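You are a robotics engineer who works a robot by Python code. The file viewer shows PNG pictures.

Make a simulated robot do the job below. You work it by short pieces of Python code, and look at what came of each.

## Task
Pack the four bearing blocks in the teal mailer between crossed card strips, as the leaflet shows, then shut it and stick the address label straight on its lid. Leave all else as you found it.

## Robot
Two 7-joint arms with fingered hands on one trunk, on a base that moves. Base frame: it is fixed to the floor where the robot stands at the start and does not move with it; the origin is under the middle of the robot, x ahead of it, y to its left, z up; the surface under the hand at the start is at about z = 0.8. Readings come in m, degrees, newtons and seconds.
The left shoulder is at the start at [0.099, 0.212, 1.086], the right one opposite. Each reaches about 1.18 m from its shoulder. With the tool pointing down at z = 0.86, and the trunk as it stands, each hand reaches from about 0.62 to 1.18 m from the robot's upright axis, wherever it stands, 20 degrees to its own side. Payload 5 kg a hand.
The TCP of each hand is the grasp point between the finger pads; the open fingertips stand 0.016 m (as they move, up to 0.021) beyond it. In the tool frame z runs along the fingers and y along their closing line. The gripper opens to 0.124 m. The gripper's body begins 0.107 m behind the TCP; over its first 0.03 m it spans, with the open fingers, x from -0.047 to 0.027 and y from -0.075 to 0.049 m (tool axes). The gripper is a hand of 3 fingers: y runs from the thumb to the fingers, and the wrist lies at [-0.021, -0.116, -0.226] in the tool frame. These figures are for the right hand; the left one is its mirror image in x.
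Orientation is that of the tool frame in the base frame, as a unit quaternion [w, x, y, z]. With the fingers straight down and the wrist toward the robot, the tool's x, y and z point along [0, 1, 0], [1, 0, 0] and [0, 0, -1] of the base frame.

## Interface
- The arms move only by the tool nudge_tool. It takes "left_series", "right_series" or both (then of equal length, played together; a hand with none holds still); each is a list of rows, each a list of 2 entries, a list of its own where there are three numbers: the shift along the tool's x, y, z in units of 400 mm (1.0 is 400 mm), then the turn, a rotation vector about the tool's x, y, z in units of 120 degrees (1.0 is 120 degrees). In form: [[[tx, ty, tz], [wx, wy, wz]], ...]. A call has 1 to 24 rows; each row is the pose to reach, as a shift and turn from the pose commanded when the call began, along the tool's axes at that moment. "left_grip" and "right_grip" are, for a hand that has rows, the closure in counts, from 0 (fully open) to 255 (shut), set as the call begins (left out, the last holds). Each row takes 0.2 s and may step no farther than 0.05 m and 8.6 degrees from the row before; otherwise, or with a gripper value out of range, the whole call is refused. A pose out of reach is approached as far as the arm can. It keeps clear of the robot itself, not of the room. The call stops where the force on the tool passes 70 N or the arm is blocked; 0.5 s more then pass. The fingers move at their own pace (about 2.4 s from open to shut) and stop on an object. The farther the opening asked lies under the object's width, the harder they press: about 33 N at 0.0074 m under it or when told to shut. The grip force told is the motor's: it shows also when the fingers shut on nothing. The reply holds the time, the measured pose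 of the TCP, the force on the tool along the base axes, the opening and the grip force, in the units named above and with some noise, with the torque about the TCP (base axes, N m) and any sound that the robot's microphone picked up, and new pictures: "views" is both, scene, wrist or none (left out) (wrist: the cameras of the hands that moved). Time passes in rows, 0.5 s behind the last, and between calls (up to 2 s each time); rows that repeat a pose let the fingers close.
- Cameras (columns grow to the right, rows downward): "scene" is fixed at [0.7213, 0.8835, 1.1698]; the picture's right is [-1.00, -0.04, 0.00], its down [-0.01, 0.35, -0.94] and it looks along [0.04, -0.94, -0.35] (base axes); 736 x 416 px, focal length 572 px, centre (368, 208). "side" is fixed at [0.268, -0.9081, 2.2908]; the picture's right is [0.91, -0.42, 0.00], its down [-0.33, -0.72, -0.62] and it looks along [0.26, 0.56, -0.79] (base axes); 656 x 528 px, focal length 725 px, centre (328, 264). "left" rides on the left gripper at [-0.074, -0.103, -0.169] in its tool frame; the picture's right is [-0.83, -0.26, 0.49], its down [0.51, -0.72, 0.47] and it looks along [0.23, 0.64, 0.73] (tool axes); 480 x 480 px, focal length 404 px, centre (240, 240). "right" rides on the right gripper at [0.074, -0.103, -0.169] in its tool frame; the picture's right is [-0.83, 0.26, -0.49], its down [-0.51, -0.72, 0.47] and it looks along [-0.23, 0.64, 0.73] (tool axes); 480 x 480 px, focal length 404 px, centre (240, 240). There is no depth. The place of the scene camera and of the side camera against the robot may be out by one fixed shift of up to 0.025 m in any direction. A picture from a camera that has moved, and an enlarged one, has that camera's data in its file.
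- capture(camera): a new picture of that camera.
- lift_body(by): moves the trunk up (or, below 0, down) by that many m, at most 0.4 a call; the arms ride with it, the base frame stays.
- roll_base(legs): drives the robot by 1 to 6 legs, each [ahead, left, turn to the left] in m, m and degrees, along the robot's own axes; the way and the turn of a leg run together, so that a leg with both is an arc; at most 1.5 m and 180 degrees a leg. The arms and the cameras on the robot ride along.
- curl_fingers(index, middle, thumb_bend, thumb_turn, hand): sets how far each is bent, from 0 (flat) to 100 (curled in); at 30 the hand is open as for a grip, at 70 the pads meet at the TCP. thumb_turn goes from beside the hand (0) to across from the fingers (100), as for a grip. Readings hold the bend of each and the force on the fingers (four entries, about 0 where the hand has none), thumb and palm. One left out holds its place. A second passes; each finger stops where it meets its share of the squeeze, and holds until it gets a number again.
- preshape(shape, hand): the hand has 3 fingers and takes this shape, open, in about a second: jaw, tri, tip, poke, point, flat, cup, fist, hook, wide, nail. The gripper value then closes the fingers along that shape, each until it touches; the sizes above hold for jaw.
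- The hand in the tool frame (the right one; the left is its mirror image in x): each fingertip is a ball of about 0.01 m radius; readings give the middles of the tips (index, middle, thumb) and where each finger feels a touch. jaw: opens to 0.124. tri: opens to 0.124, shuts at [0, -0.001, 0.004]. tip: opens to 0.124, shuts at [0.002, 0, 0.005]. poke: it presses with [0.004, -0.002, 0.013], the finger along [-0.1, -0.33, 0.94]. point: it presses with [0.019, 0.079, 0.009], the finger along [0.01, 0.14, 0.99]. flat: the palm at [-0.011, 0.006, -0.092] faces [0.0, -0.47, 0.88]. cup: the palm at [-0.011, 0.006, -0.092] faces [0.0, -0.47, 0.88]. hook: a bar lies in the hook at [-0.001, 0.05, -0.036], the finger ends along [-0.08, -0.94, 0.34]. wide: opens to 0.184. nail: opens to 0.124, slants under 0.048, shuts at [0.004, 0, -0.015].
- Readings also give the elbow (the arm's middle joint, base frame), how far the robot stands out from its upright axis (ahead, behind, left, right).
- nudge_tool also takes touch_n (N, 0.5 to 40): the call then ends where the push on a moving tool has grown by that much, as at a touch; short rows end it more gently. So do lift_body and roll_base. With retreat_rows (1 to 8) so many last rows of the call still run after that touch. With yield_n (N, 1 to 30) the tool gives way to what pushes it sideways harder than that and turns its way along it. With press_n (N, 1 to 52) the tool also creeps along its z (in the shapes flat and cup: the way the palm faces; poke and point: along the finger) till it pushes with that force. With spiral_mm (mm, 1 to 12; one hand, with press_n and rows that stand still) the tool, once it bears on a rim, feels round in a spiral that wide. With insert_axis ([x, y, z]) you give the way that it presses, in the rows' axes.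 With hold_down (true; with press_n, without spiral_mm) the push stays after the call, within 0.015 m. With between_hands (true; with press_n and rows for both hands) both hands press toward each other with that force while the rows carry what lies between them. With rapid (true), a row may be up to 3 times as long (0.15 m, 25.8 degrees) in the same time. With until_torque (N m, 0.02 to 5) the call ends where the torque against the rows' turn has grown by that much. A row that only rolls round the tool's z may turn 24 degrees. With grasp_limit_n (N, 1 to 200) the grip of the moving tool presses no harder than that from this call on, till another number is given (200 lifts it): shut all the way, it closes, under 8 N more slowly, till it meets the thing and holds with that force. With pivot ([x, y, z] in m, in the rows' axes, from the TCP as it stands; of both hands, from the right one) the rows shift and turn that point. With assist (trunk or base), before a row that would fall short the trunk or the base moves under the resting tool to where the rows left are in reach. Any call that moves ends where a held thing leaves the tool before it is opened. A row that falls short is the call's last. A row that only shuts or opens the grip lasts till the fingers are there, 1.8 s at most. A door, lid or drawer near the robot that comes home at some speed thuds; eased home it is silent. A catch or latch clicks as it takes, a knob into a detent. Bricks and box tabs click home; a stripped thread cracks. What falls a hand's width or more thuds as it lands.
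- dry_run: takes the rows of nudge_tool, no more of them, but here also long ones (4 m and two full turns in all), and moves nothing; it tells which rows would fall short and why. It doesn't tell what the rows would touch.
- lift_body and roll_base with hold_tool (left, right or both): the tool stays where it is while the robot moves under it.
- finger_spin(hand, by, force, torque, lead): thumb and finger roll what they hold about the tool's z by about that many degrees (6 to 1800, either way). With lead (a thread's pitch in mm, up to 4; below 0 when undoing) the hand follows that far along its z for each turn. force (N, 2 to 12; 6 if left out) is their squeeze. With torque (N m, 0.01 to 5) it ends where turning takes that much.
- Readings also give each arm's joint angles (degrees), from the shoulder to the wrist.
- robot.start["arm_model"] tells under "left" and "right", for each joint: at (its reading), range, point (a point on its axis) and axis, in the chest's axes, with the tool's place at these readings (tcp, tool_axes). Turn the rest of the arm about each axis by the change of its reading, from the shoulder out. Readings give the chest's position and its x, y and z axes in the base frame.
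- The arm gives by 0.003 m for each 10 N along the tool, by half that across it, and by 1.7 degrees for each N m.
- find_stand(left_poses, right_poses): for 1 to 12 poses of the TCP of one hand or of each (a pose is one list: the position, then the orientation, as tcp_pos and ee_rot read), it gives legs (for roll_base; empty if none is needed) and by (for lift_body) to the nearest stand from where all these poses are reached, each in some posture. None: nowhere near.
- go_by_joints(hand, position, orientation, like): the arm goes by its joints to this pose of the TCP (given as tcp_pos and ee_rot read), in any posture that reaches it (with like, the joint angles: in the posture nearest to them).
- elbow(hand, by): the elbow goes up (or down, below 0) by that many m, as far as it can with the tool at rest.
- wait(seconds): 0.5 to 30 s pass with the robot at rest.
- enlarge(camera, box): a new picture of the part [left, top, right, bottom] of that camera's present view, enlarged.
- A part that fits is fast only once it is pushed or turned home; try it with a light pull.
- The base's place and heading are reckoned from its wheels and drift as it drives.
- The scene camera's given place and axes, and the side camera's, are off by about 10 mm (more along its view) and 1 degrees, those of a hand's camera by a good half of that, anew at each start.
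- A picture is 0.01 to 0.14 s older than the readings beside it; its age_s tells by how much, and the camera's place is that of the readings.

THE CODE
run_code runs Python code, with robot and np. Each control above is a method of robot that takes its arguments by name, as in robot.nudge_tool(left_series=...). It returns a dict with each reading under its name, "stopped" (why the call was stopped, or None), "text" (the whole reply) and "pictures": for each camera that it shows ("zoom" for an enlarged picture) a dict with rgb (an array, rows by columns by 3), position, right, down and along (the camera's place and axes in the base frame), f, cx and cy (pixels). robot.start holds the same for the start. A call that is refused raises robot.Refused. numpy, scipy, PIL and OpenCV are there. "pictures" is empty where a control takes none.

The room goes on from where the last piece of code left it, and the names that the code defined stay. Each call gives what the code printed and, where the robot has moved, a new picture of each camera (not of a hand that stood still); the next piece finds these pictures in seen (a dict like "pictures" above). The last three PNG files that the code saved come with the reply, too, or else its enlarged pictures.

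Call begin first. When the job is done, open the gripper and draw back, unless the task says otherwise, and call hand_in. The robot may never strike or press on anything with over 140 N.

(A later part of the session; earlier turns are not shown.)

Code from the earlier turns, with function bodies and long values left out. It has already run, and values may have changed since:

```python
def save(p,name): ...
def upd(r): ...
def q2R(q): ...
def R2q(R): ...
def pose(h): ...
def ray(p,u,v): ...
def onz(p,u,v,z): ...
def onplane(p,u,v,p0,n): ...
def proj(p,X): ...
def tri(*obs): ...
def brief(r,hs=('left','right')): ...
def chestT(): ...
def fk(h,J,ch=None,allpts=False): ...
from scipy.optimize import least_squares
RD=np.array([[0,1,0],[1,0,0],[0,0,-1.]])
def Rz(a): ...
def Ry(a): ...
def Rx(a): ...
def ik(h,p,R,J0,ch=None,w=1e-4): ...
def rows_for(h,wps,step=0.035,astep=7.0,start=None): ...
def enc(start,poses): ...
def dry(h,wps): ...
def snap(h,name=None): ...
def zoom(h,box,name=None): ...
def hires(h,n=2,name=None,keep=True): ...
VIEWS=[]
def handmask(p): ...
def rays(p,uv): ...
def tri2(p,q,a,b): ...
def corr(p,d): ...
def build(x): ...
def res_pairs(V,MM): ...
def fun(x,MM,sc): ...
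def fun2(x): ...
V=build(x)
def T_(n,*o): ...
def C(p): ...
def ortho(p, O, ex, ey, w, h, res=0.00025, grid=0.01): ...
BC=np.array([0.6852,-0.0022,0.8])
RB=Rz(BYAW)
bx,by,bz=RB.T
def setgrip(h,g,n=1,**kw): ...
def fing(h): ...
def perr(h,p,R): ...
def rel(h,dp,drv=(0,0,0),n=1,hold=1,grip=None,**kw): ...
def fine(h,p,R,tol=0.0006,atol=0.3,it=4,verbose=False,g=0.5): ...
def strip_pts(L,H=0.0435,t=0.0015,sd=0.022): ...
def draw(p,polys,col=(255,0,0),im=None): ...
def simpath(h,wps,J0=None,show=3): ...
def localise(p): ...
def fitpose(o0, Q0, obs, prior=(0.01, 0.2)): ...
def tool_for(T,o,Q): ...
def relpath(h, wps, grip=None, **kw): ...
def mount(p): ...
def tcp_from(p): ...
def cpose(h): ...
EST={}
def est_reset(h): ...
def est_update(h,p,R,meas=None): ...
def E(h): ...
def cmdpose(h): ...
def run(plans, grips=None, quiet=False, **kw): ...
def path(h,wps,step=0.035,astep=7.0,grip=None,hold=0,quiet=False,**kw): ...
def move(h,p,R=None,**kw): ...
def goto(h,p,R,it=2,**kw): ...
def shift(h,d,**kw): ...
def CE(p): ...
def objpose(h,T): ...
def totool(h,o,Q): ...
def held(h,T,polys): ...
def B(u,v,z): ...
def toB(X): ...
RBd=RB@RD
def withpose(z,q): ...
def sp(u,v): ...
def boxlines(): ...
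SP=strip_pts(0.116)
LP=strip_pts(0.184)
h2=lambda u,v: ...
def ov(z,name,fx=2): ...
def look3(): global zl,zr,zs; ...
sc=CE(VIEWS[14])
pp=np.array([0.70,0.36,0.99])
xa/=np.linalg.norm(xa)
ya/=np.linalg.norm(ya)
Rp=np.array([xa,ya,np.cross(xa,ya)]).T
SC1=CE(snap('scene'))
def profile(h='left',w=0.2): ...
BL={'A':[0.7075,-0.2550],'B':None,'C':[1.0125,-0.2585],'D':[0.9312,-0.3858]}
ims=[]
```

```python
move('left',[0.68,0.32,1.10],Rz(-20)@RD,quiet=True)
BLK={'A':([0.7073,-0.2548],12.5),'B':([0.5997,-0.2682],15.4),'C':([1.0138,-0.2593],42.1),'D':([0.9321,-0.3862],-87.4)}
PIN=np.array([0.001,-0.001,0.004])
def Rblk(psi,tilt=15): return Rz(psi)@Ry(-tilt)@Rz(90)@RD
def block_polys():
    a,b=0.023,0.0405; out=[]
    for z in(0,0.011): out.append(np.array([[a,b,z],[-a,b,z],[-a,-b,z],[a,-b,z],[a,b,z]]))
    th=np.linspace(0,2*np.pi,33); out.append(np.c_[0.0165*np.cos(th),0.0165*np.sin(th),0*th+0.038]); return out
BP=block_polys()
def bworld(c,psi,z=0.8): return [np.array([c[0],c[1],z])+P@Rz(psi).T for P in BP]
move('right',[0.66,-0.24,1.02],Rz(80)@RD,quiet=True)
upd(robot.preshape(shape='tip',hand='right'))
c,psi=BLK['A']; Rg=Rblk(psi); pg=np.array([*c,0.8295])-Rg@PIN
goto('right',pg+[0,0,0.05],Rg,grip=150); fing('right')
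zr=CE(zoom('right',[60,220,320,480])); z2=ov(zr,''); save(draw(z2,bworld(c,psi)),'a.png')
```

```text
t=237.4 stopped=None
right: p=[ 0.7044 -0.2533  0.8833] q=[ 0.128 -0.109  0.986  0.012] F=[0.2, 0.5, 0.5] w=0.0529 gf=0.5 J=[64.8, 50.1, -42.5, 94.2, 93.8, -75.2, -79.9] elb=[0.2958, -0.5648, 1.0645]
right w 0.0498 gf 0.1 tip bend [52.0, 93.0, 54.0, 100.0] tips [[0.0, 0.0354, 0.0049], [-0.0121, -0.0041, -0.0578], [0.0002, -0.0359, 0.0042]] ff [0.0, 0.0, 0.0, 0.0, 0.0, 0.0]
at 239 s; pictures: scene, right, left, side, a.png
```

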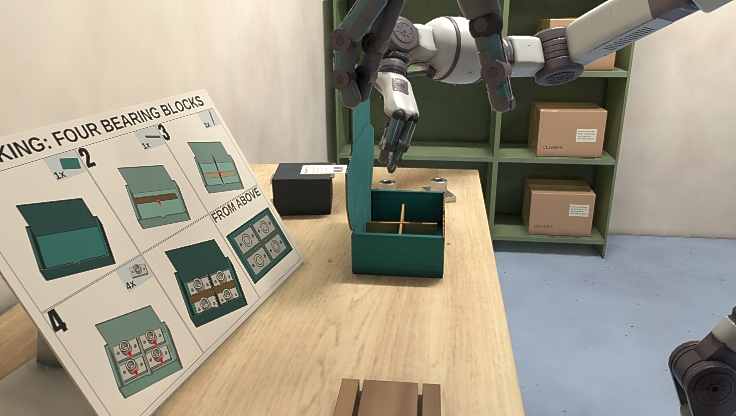

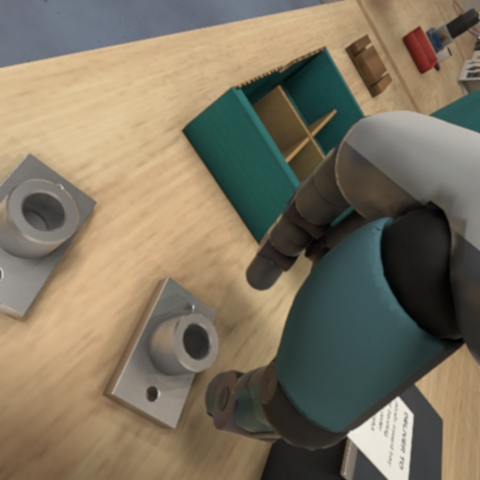

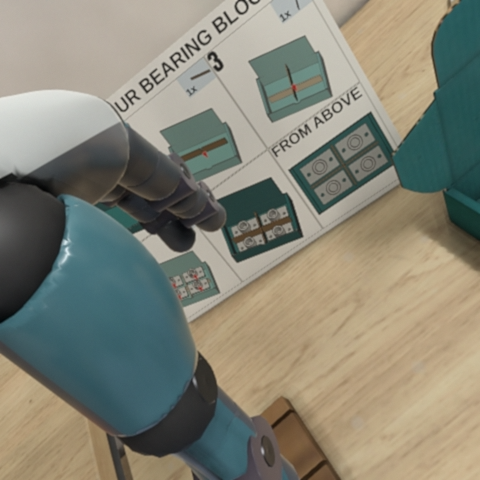

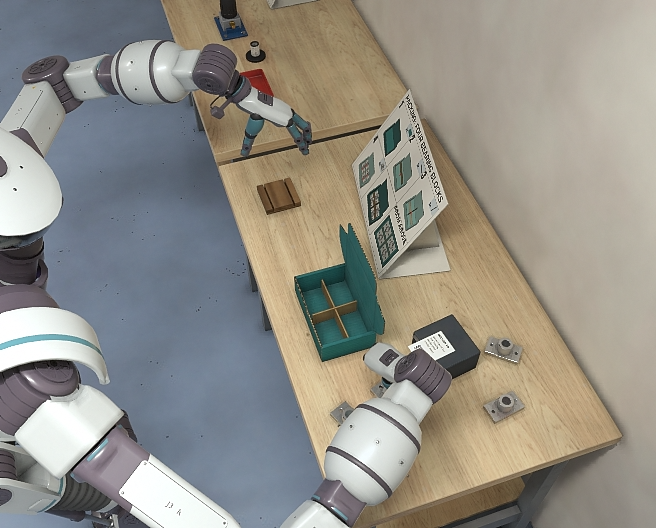

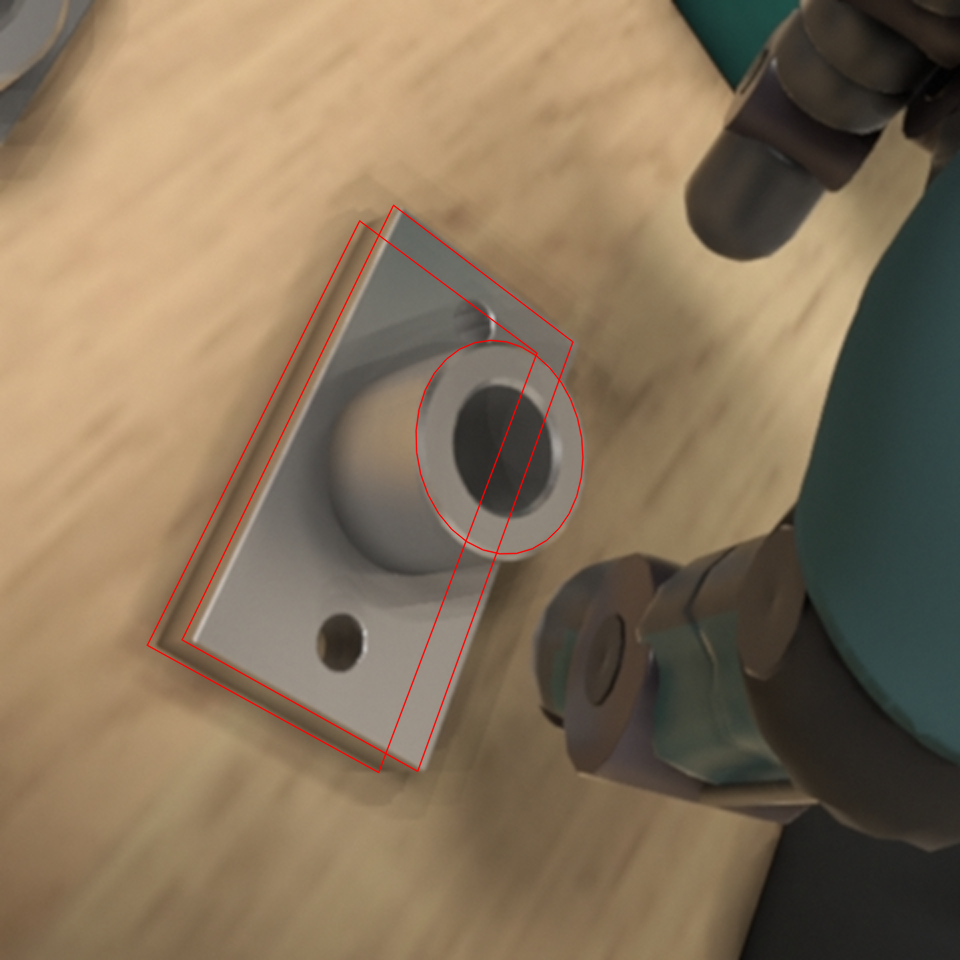

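```python
def bheld(h,T): return held(h,T,BP)
def pick(c,psi,tilt=15,force=25,h='right',zc=0.8295):
    Rg=Rblk(psi,tilt); pg=np.array([*c,zc])-Rg@PIN
    r=goto(h,pg,Rg,step=0.01,touch_n=4)
    if r['stopped']: return None
    r=setgrip(h,255,grasp_limit_n=force); setgrip(h,255,n=2); fing(h)
    return totool(h,np.array([*c,0.8]),Rz(psi))
def lookblk(T,name,h='right'):
    z=CE(zoom(h,[110,220,350,460])); z2=ov(z,''); im=draw(z2,bheld(h,T))
    if name: save(im,name)
    return im
Tb=pick(np.array(c)+[0.0005,0],psi); i1=lookblk(Tb,None)
shift('right',[0,0,0.015],step=0.004); fing('right'); i2=lookblk(Tb,None)
r=upd(robot.wait(seconds=4)); brief(r,('right',)); fing('right'); i3=lookblk(Tb,'b.png')
save(np.hstack([i1[100:900,100:750],i2[100:900,100:750]]),'a.png')
```

```text
t=243.0 stopped=None
right: p=[ 0.7084 -0.256   0.8318] q=[ 0.13  -0.108  0.986  0.013] F=[-0.5, 0.0, -0.3] w=0.0498 gf=0.1 J=[61.8, 48.6, -42.9, 91.1, 92.4, -72.6, -83.8] elb=[0.2873, -0.5561, 1.0424]
right w 0.026 gf 24.3 tip bend [61.0, 100.0, 61.0, 100.0] tips [[0.0017, 0.0212, 0.0055], [-0.0122, -0.0033, -0.071], [0.0, -0.0249, 0.0038]] ff [23.1, 0.1, 0.0, 0.0, 23.2, 0.0]
t=247.6 stopped=None
right: p=[ 0.7082 -0.2531  0.8492] q=[ 0.13  -0.108  0.986  0.012] F=[0.1, -0.6, -1.2] w=0.026 gf=25.0 J=[62.6, 48.9, -42.5, 92.1, 92.6, -73.5, -82.5] elb=[0.2947, -0.5574, 1.0458]
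right w 0.026 gf 25.0 tip bend [61.0, 100.0, 61.0, 100.0] tips [[0.0017, 0.0212, 0.0055], [-0.0122, -0.0033, -0.071], [0.0, -0.0249, 0.0038]] ff [22.7, 0.1, 0.0, 0.0, 22.9, 0.0]
t=251.6 stopped=None
right: p=[ 0.7081 -0.2532  0.8488] q=[ 0.13  -0.108  0.986  0.013] F=[0.3, -0.3, -0.7] w=0.026 gf=25.0 J=[62.6, 48.9, -42.5, 92.1, 92.7, -73.5, -82.5] elb=[0.2947, -0.5563, 1.0478]
right w 0.026 gf 25.0 tip bend [61.0, 100.0, 61.0, 100.0] tips [[0.0017, 0.0212, 0.0055], [-0.0122, -0.0033, -0.071], [0.0, -0.0249, 0.0038]] ff [22.8, 0.0, 0.0, 0.0, 22.9, 0.0]
at 252 s; pictures: scene, right, side, b.png, a.png
```

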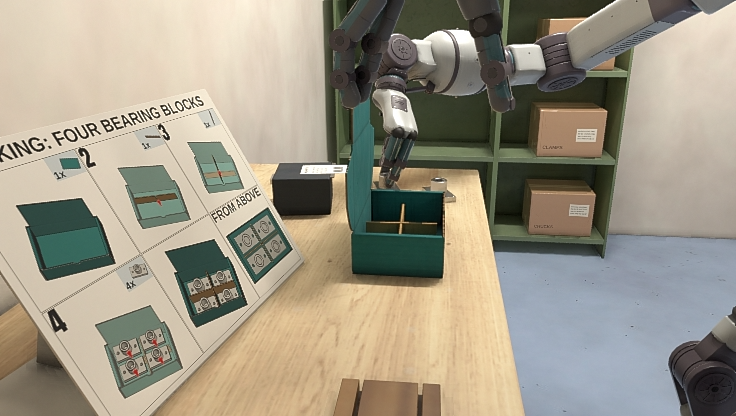

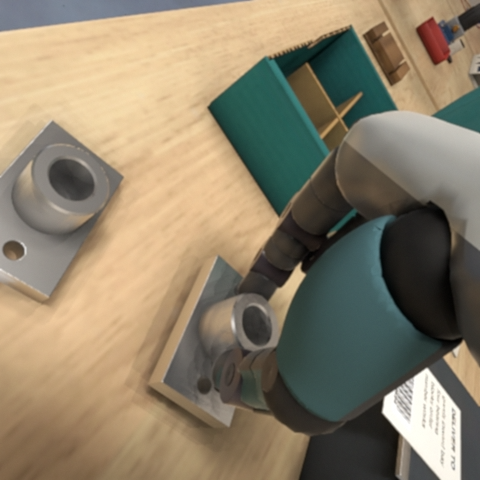

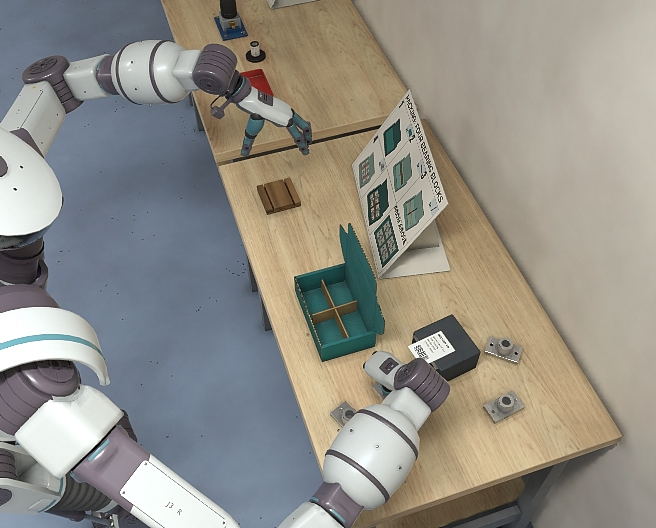

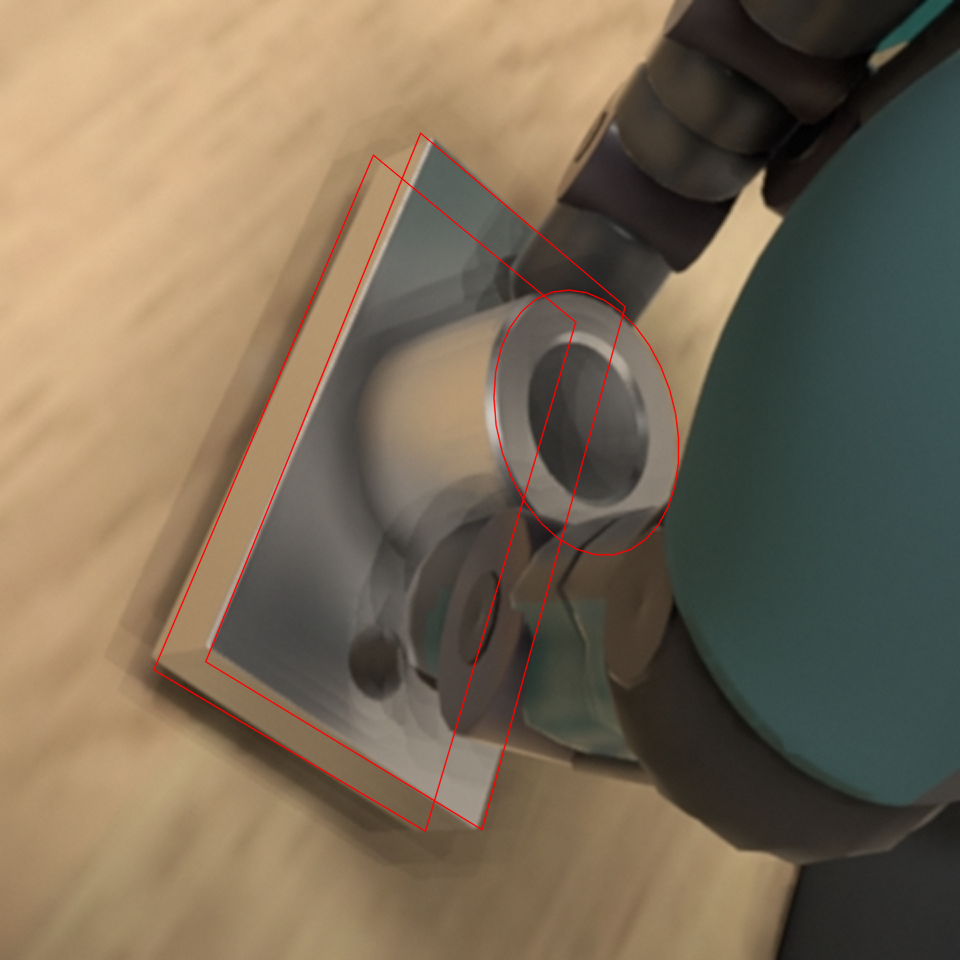

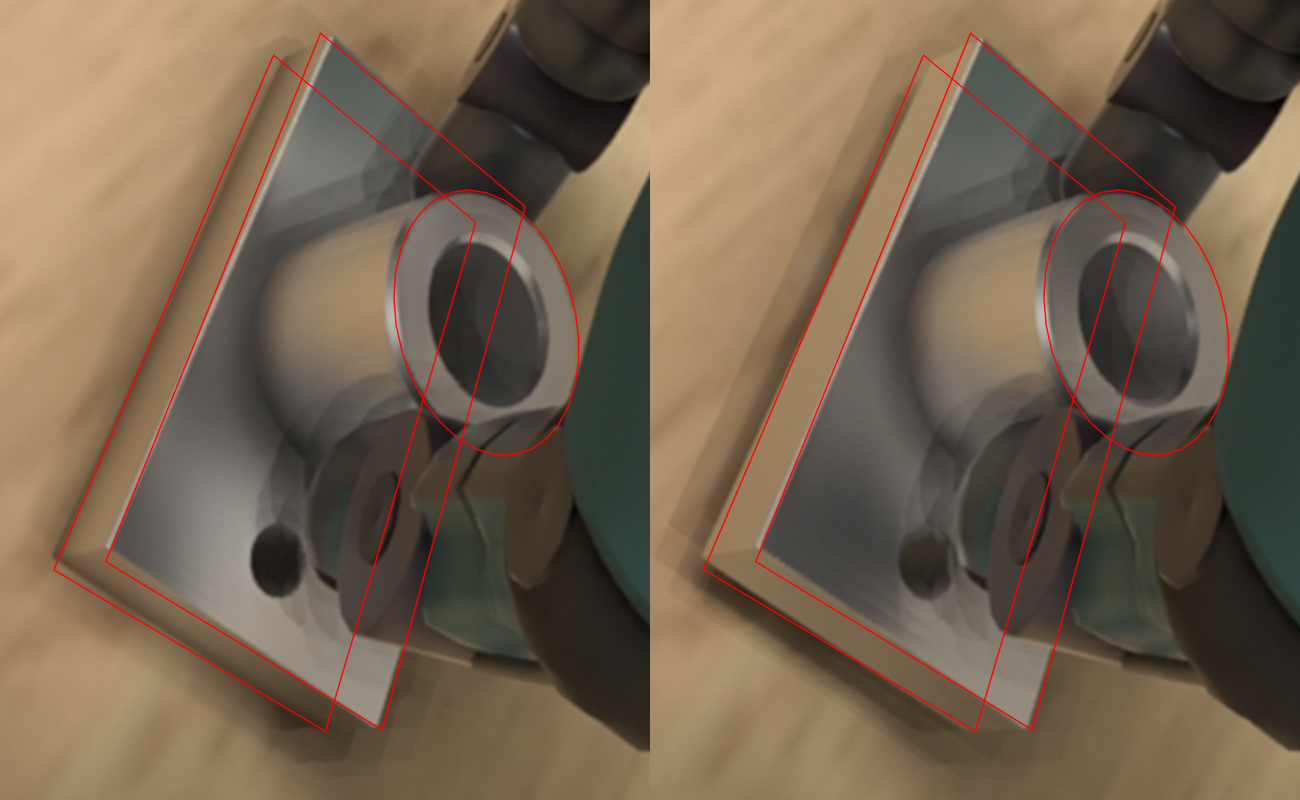

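```python
def fitblk(T,pts,h='right',z=None):
    z=CE(zoom(h,[110,220,350,460])) if z is None else z
    o0,Q0=objpose(h,T)
    def f(x):
        o=o0+[x[0],x[1],0];Q=Rz(x[2])@Q0
        return np.concatenate([proj(z,o+Q@np.array(m))-np.array([u,v])/2 for m,u,v in pts])
    s=least_squares(f,np.zeros(3),x_scale=[.001,.001,1]); print('blk fit',s.x[:2]*1000,s.x[2],s.fun.round(1))
    return totool(h,o0+[s.x[0],s.x[1],0],Rz(s.x[2])@Q0)
a_,b_=0.0228,0.0402
Tb=fitblk(Tb,[((-a_,-b_,.011),208,647),((-a_,b_,.011),431,139),((a_,-b_,.011),484,828),((-a_,-b_,0),152,655)])
CELL={'RL':(0.0335,0.0495),'RR':(0.035,-0.047),'FL':(-0.029,0.048),'FR':(-0.028,-0.048)}
def crosslines():
    c=B(0.0025,0.001,0.8455)
    return [c+P@(Rz(1.6)@RBd).T for P in LP]+[c-[0,0,0.0435]+P@(Rz(2.2)@RB).T for P in SP]
def carry(T,cell,h='right'):
    u,v=CELL[cell]; Qc=Rz(0.8)@RB
    o,Q=objpose(h,T)
    p1,R1=tool_for(T,[o[0],o[1],0.90],Q)
    p2,R2=tool_for(T,B(-0.02,-0.2,0.90),Qc)
    p3,R3=tool_for(T,B(min(u,0.0),v,0.895),Qc)
    p4,R4=tool_for(T,B(u,v,0.875),Qc)
    r=path(h,[(p1,R1),(p2,R2),(p3,R3)],step=0.025,astep=5)
    if r['stopped']: return
    goto(h,p4,R4,step=0.01,touch_n=3); fing(h)
def lookcell(T,h='right'):
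    z=CE(zoom(h,[40,140,380,480])); z2=ov(z,''); save(draw(z2,crosslines()+boxlines(),(0,255,0),draw(z2,bheld(h,T))),'a.png')
    z=CE(zoom('scene',[330,110,480,260])); z2=ov(z,'',2); save(draw(z2,bheld(h,T))[:,300:1200],'b.png')
move('left',[0.66,0.33,1.14],Rz(-20)@RD,quiet=True)
carry(Tb,'RL'); lookcell(Tb)
```

```text
blk fit [0.5047 0.562 ] -1.7306125596371724 [ 0.   0.6  0.5 -0.8 -3.1 -0.8  2.2  0.9]
t=258.9 stopped=None
right: p=[0.6879 0.0465 0.93  ] q=[ 0.13   0.031  0.991 -0.005] F=[-0.1, 0.5, -1.4] w=0.0259 gf=25.0 J=[72.2, 28.3, -53.7, 105.1, 63.2, -71.0, -31.9] elb=[0.4027, -0.4102, 1.0187]
t=260.9 stopped=None
right: p=[0.7222 0.0427 0.9103] q=[ 0.13   0.031  0.991 -0.004] F=[-0.3, 0.5, -0.8] w=0.0259 gf=25.2 J=[72.6, 26.9, -53.7, 98.8, 64.3, -69.0, -36.8] elb=[0.4097, -0.401, 1.0177]
right w 0.0259 gf 25.1 tip bend [61.0, 100.0, 61.0, 100.0] tips [[0.0017, 0.0212, 0.0055], [-0.0122, -0.0033, -0.071], [0.0, -0.0249, 0.0038]] ff [22.5, 0.1, 0.1, 0.0, 22.5, 0.0]
at 263 s; pictures: scene, right, left, side, a.png, b.png
```

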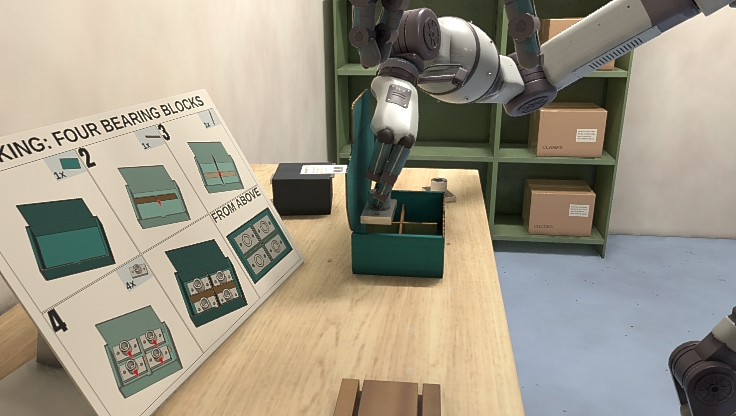

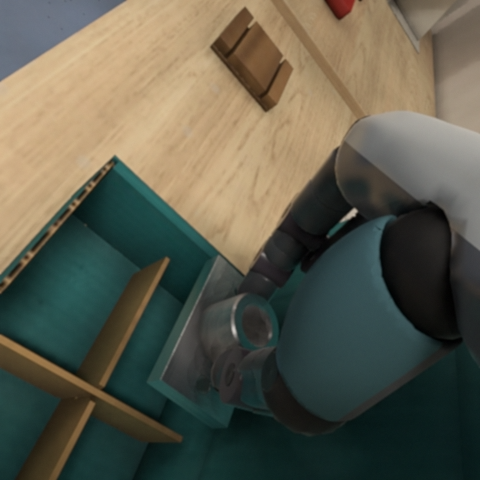

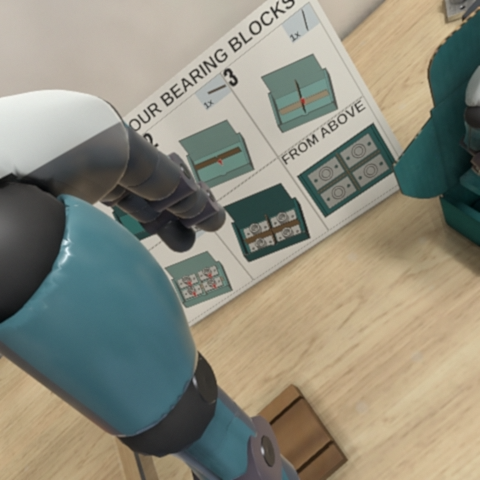

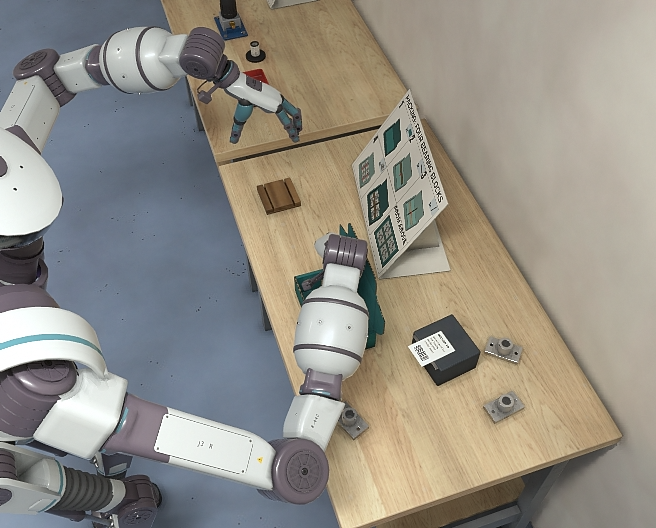

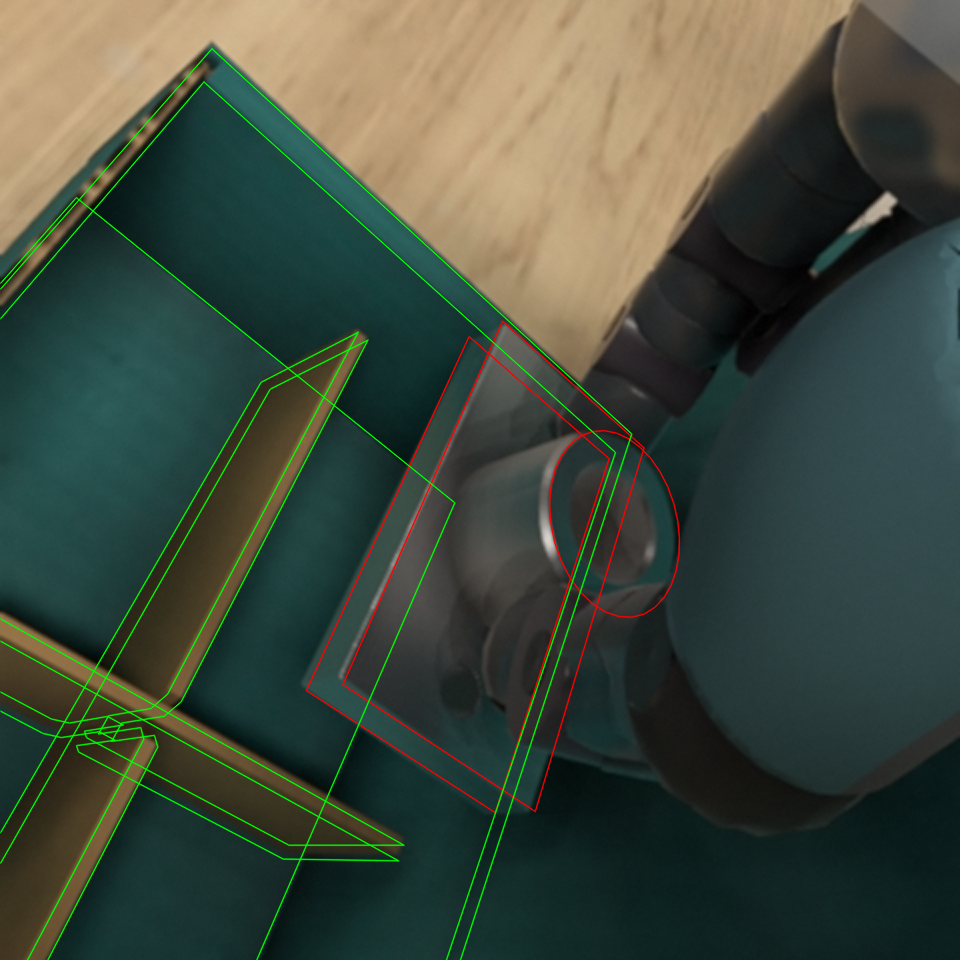

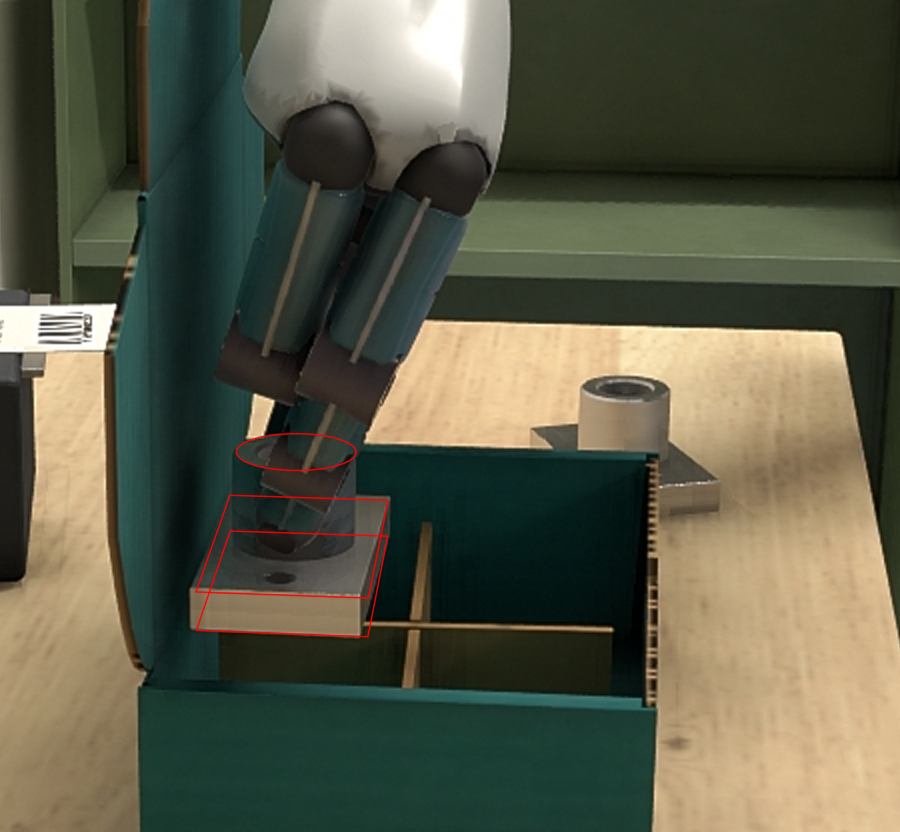

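```python
def place(T,cell,h='right',du=0.0,dv=0.0):
    u,v=CELL[cell]; u+=du; v+=dv; Qc=Rz(0.8)@RB
    p,R=tool_for(T,B(u,v,0.812),Qc); r=move(h,p,R,step=0.005,touch_n=3)
    if r['stopped']: print('early stop',toB(objpose(h,T)[0])); return False
    p,R=tool_for(T,B(u,v,0.798),Qc); r=move(h,p,R,step=0.002,touch_n=3.5)
    z=objpose(h,T)[0][2]; print('landed',toB(objpose(h,T)[0]))
    EST[h]=[np.array([p[0],p[1],E(h)[0][2]]),R,3]
    return z<0.8055
def release(h='right',g=180):
    setgrip(h,g); fing(h)
    r=shift(h,[0,0,0.022],step=0.004,quiet=True); r=shift(h,[0,0,0.05],step=0.012,quiet=True); shift(h,-bx*0.02+[0,0,0.04])
if place(Tb,'RL',du=-0.0005):
    lookcell(Tb); release()
    z=CE(zoom('right',[40,200,320,480])); save(ov(z,''),'c.png')
```

```text
t=267.5 stopped=None
right: p=[0.7223 0.0445 0.8445] q=[ 0.13   0.031  0.991 -0.004] F=[0.6, -1.3, -0.5] w=0.0259 gf=25.3 J=[68.8, 26.3, -55.2, 95.7, 62.2, -64.5, -40.0] elb=[0.3922, -0.3977, 0.9964]
t=269.6 stopped=stopped in row 7 (right hand): the force on the tool changed by as much as was asked; the commanded pose now lies on the row's line, as far along as the tool got
right: p=[0.7238 0.0443 0.837 ] q=[ 0.13   0.031  0.991 -0.002] F=[-0.1, -0.8, 0.8] w=0.0259 gf=25.7 J=[68.3, 26.2, -55.3, 95.1, 61.9, -63.7, -40.5] elb=[0.3894, -0.3949, 0.9903]
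landed [0.0343 0.05   0.8032]
right w 0.0369 gf 0.0 tip bend [57.0, 100.0, 58.0, 100.0] tips [[0.001, 0.0285, 0.0052], [-0.0122, -0.0033, -0.071], [0.0007, -0.0295, 0.0041]] ff [0.9, 0.0, 0.1, 0.0, 0.0, 0.0]
t=276.1 stopped=None
right: p=[0.7012 0.0479 0.9484] q=[ 0.131  0.031  0.991 -0.003] F=[-0.1, -0.6, 0.2] w=0.0366 gf=0.0 J=[73.7, 27.3, -52.5, 103.6, 64.2, -72.4, -32.7] elb=[0.4126, -0.405, 1.0278]
at 276 s; pictures: scene, right, side, a.png, b.png, c.png
```

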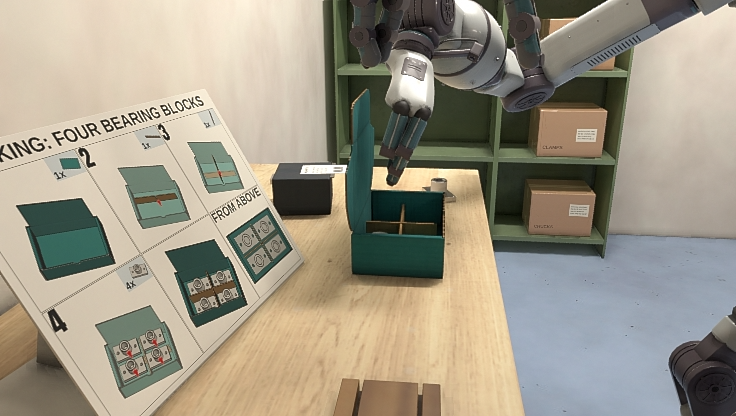

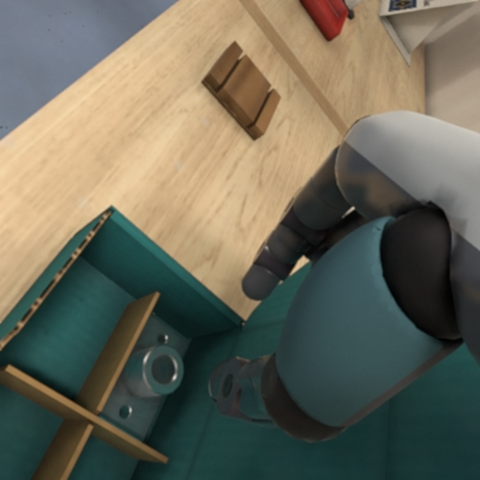

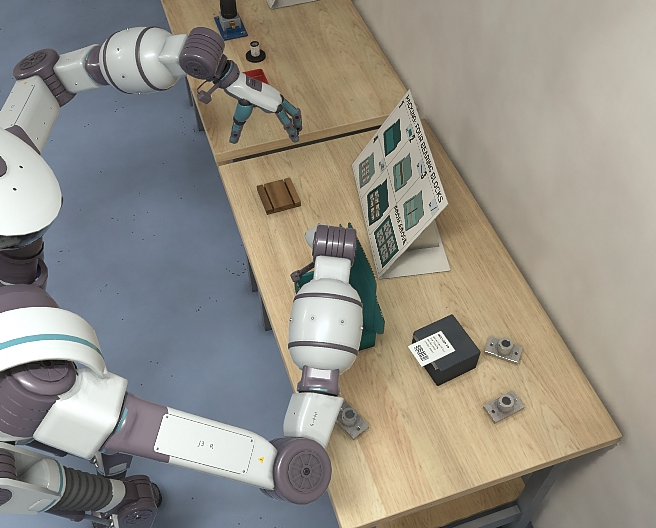

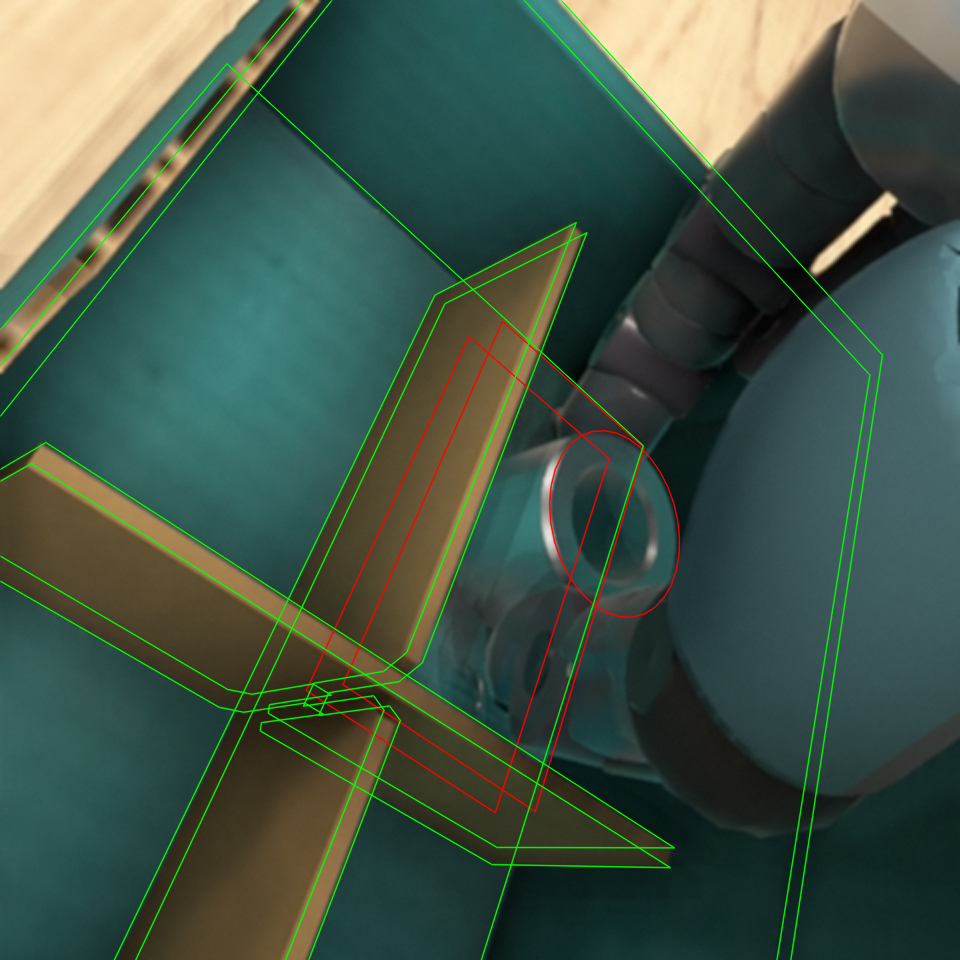

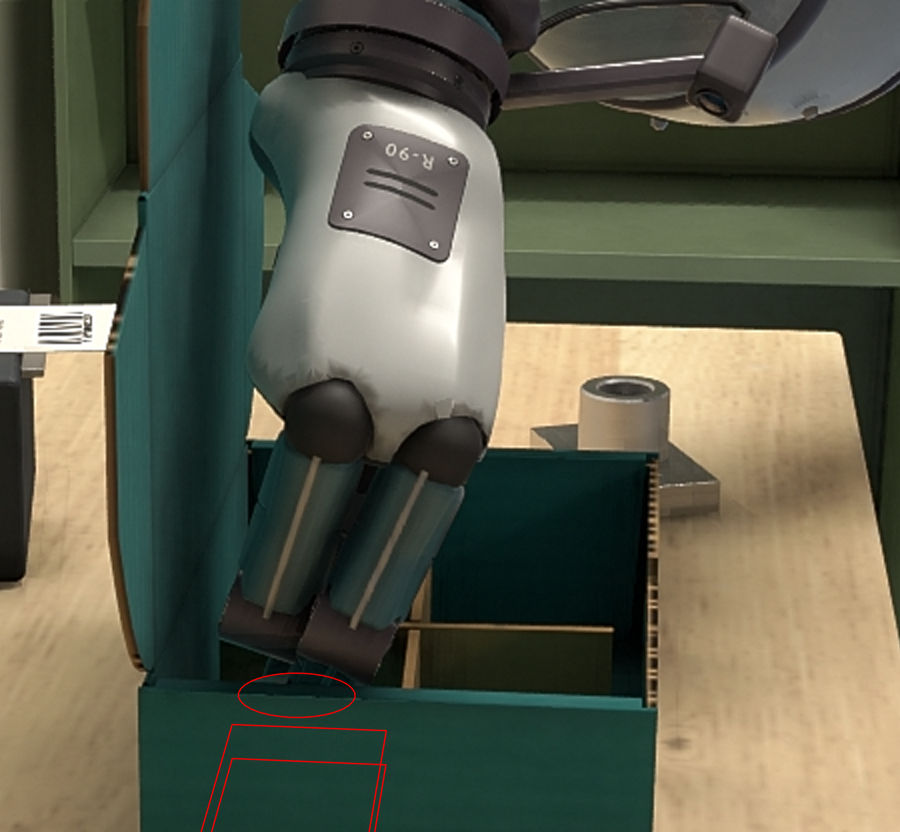

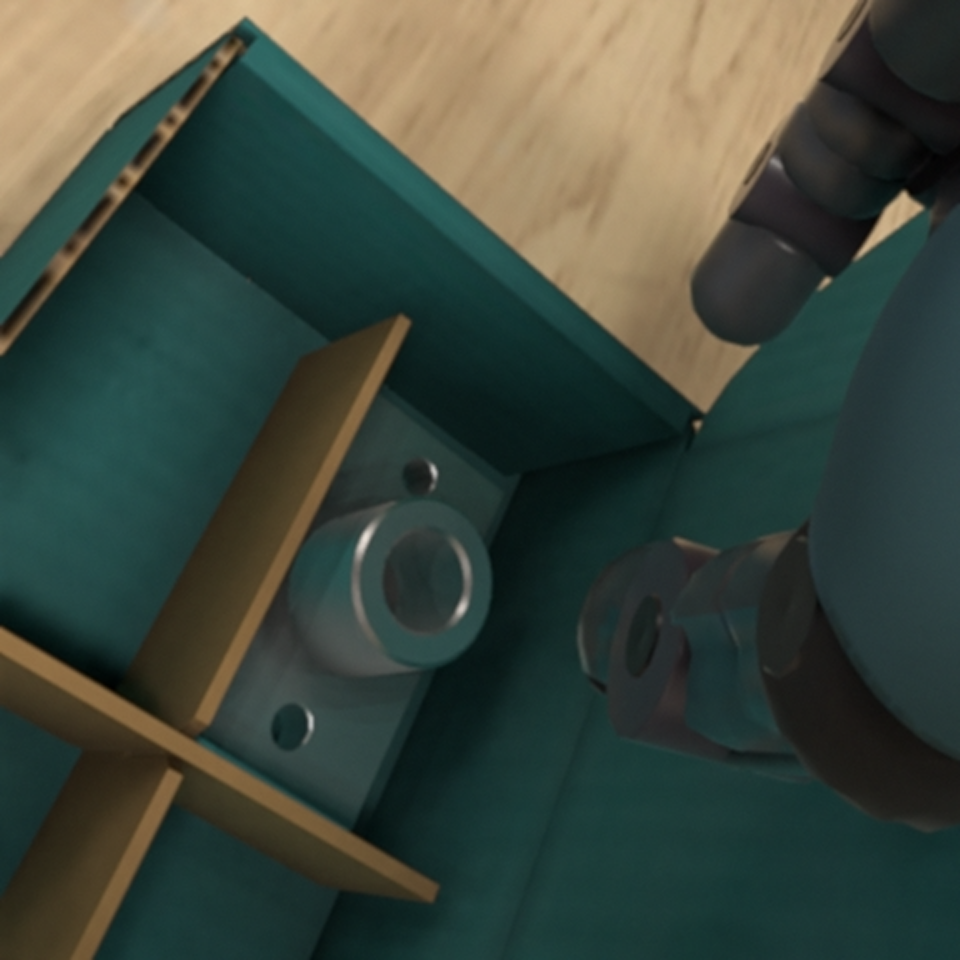

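```python
def survey(name='a.png',z=0.0455):
    goto('right',B(-0.015,-0.115,1.00),Rz(58)@RD,quiet=True)
    zr=CE(hires('right',2,keep=False)); q=localise(zr)
    save(np.vstack([ortho(q,BC+[0,0,z],-by,bx,0.25,0.16),ortho(q,BC+[0,0,0.066],-by,bx,0.25,0.16)]),name); return q
q=survey()
c,psi=BLK['B']; Rg=Rblk(psi); pg=np.array([*c,0.8295])-Rg@PIN
path('right',[([0.61,-0.24,0.98],Rg)],grip=150,quiet=True)
goto('right',pg+[0,0,0.05],Rg); fing('right')
zr=CE(zoom('right',[60,220,320,480])); z2=ov(zr,''); save(draw(z2,bworld(c,psi)),'b.png')
```

```text
n 584 inl 484 tcp true-read mm [-0.6131 -0.6862 -0.5355] rot deg [ 0.0897 -0.1312  0.042 ]
t=285.0 stopped=None
right: p=[ 0.5991 -0.2702  0.8841] q=[ 0.128 -0.135  0.982  0.017] F=[-0.1, -0.3, 0.1] w=0.0482 gf=0.0 J=[51.8, 59.0, -34.7, 109.2, 95.8, -73.1, -79.2] elb=[0.2143, -0.6101, 1.0696]
right w 0.0482 gf 0.0 tip bend [53.0, 93.0, 56.0, 100.0] tips [[0.0004, 0.0347, 0.0045], [-0.0123, -0.0038, -0.0568], [0.0001, -0.0369, 0.0037]] ff [0.1, 0.0, 0.0, 0.0, 0.1, 0.1]
at 286 s; pictures: scene, right, side, a.png, b.png
```

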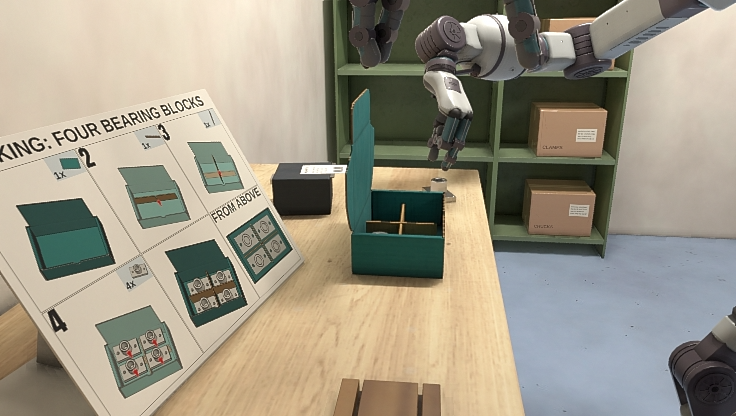

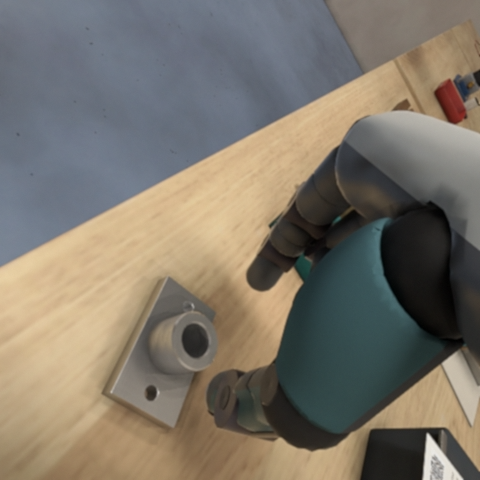

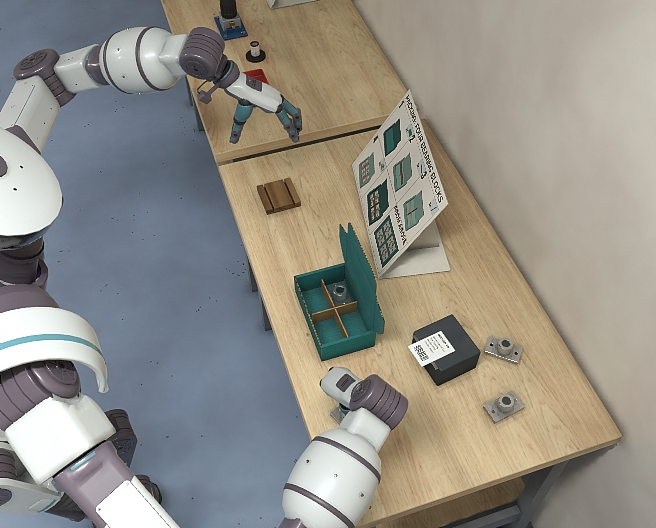

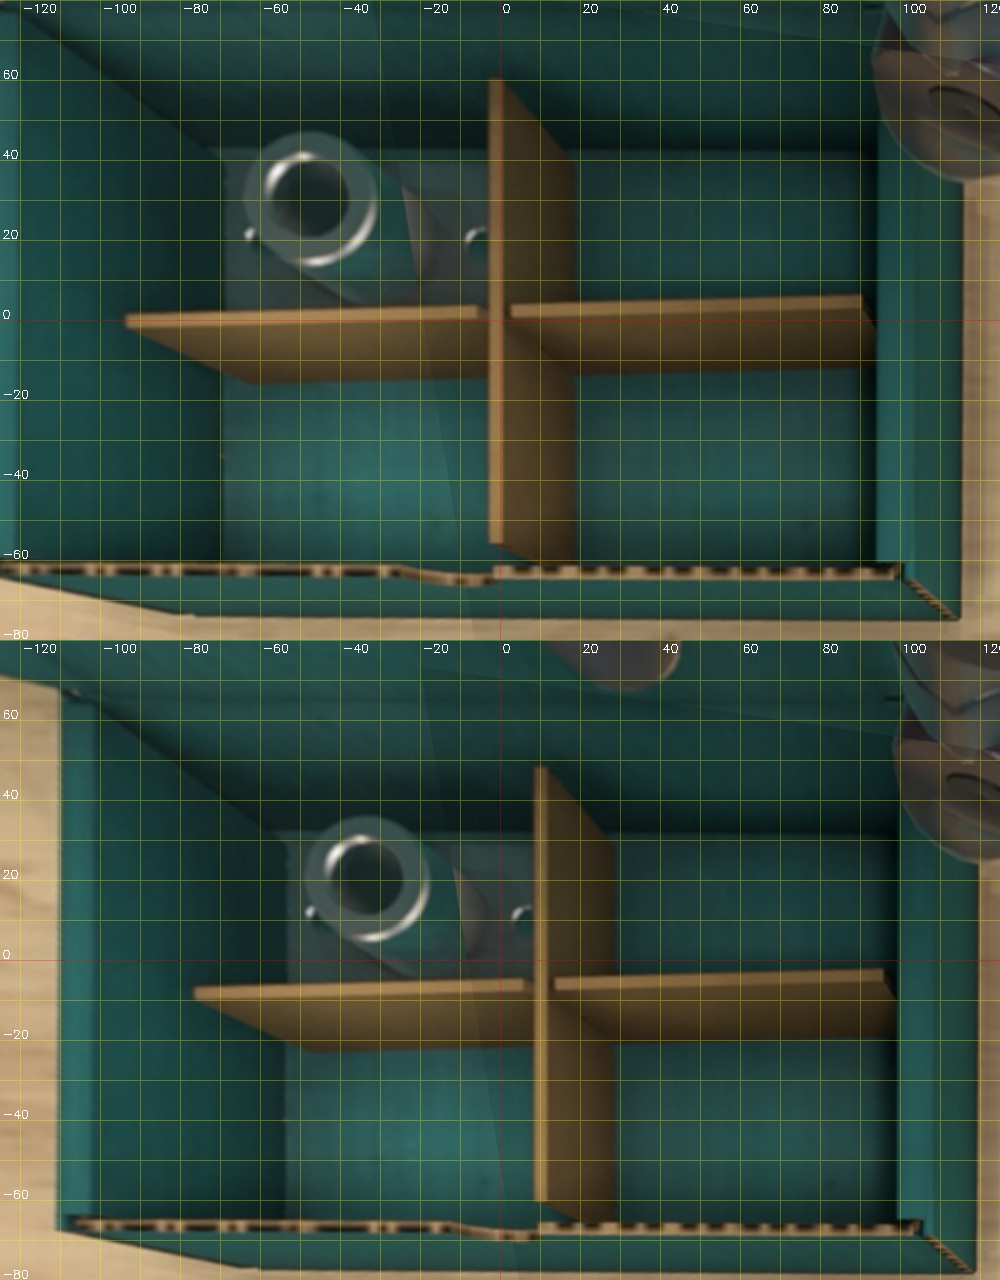

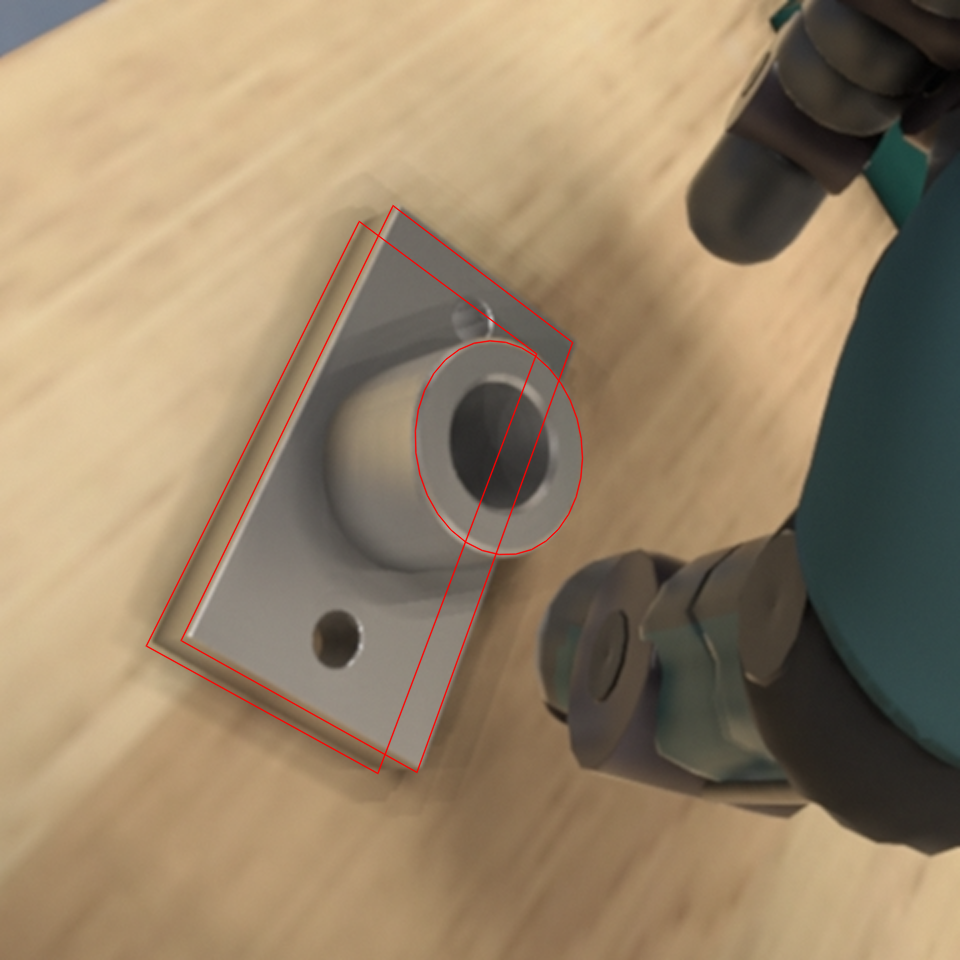

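```python
BC=BC+by*0.0013
def crosslines():
    c=B(0.0023,0.0,0.8455)
    return [c+P@(Rz(1.5)@RBd).T for P in LP]+[c-[0,0,0.0435]+P@RB.T for P in SP]
CELL={'RL':(0.0335,0.0485),'RR':(0.035,-0.047),'FL':(-0.029,0.047),'FR':(-0.028,-0.047)}
Tb=pick(np.array(c),psi); shift('right',[0,0,0.02],step=0.005,quiet=True); lookblk(Tb,'c.png')
carry(Tb,'RR'); lookcell(Tb)
```

```text
t=290.6 stopped=None
right: p=[ 0.5988 -0.2675  0.8326] q=[ 0.128 -0.13   0.983  0.016] F=[-0.6, -0.2, -0.4] w=0.0482 gf=0.1 J=[48.7, 57.4, -35.9, 106.7, 93.3, -70.3, -82.0] elb=[0.207, -0.6065, 1.0506]
right w 0.0274 gf 25.2 tip bend [62.0, 100.0, 60.0, 100.0] tips [[0.0021, 0.0226, 0.0053], [-0.0128, -0.0041, -0.0702], [0.0004, -0.0264, 0.0026]] ff [22.8, 0.0, 0.0, 0.0, 23.0, 0.1]
t=299.5 stopped=None
right: p=[ 0.6801 -0.0478  0.9294] q=[ 0.131  0.044  0.99  -0.004] F=[-0.3, 1.1, -1.3] w=0.0274 gf=24.7 J=[65.9, 36.1, -45.4, 109.6, 66.7, -72.5, -37.2] elb=[0.3487, -0.4712, 1.0086]
t=301.5 stopped=None
right: p=[ 0.7146 -0.0495  0.9086] q=[ 0.131  0.044  0.99  -0.004] F=[-0.2, 0.3, -1.2] w=0.0274 gf=25.8 J=[66.7, 34.2, -45.8, 103.2, 67.3, -70.9, -41.7] elb=[0.3634, -0.4576, 1.0075]
right w 0.0274 gf 24.9 tip bend [62.0, 100.0, 60.0, 100.0] tips [[0.0021, 0.0226, 0.0053], [-0.013, -0.0027, -0.0698], [0.0004, -0.0264, 0.0026]] ff [22.3, 0.0, 0.0, 0.0, 22.9, 0.0]
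at 303 s; pictures: scene, right, side, c.png, a.png, b.png
```

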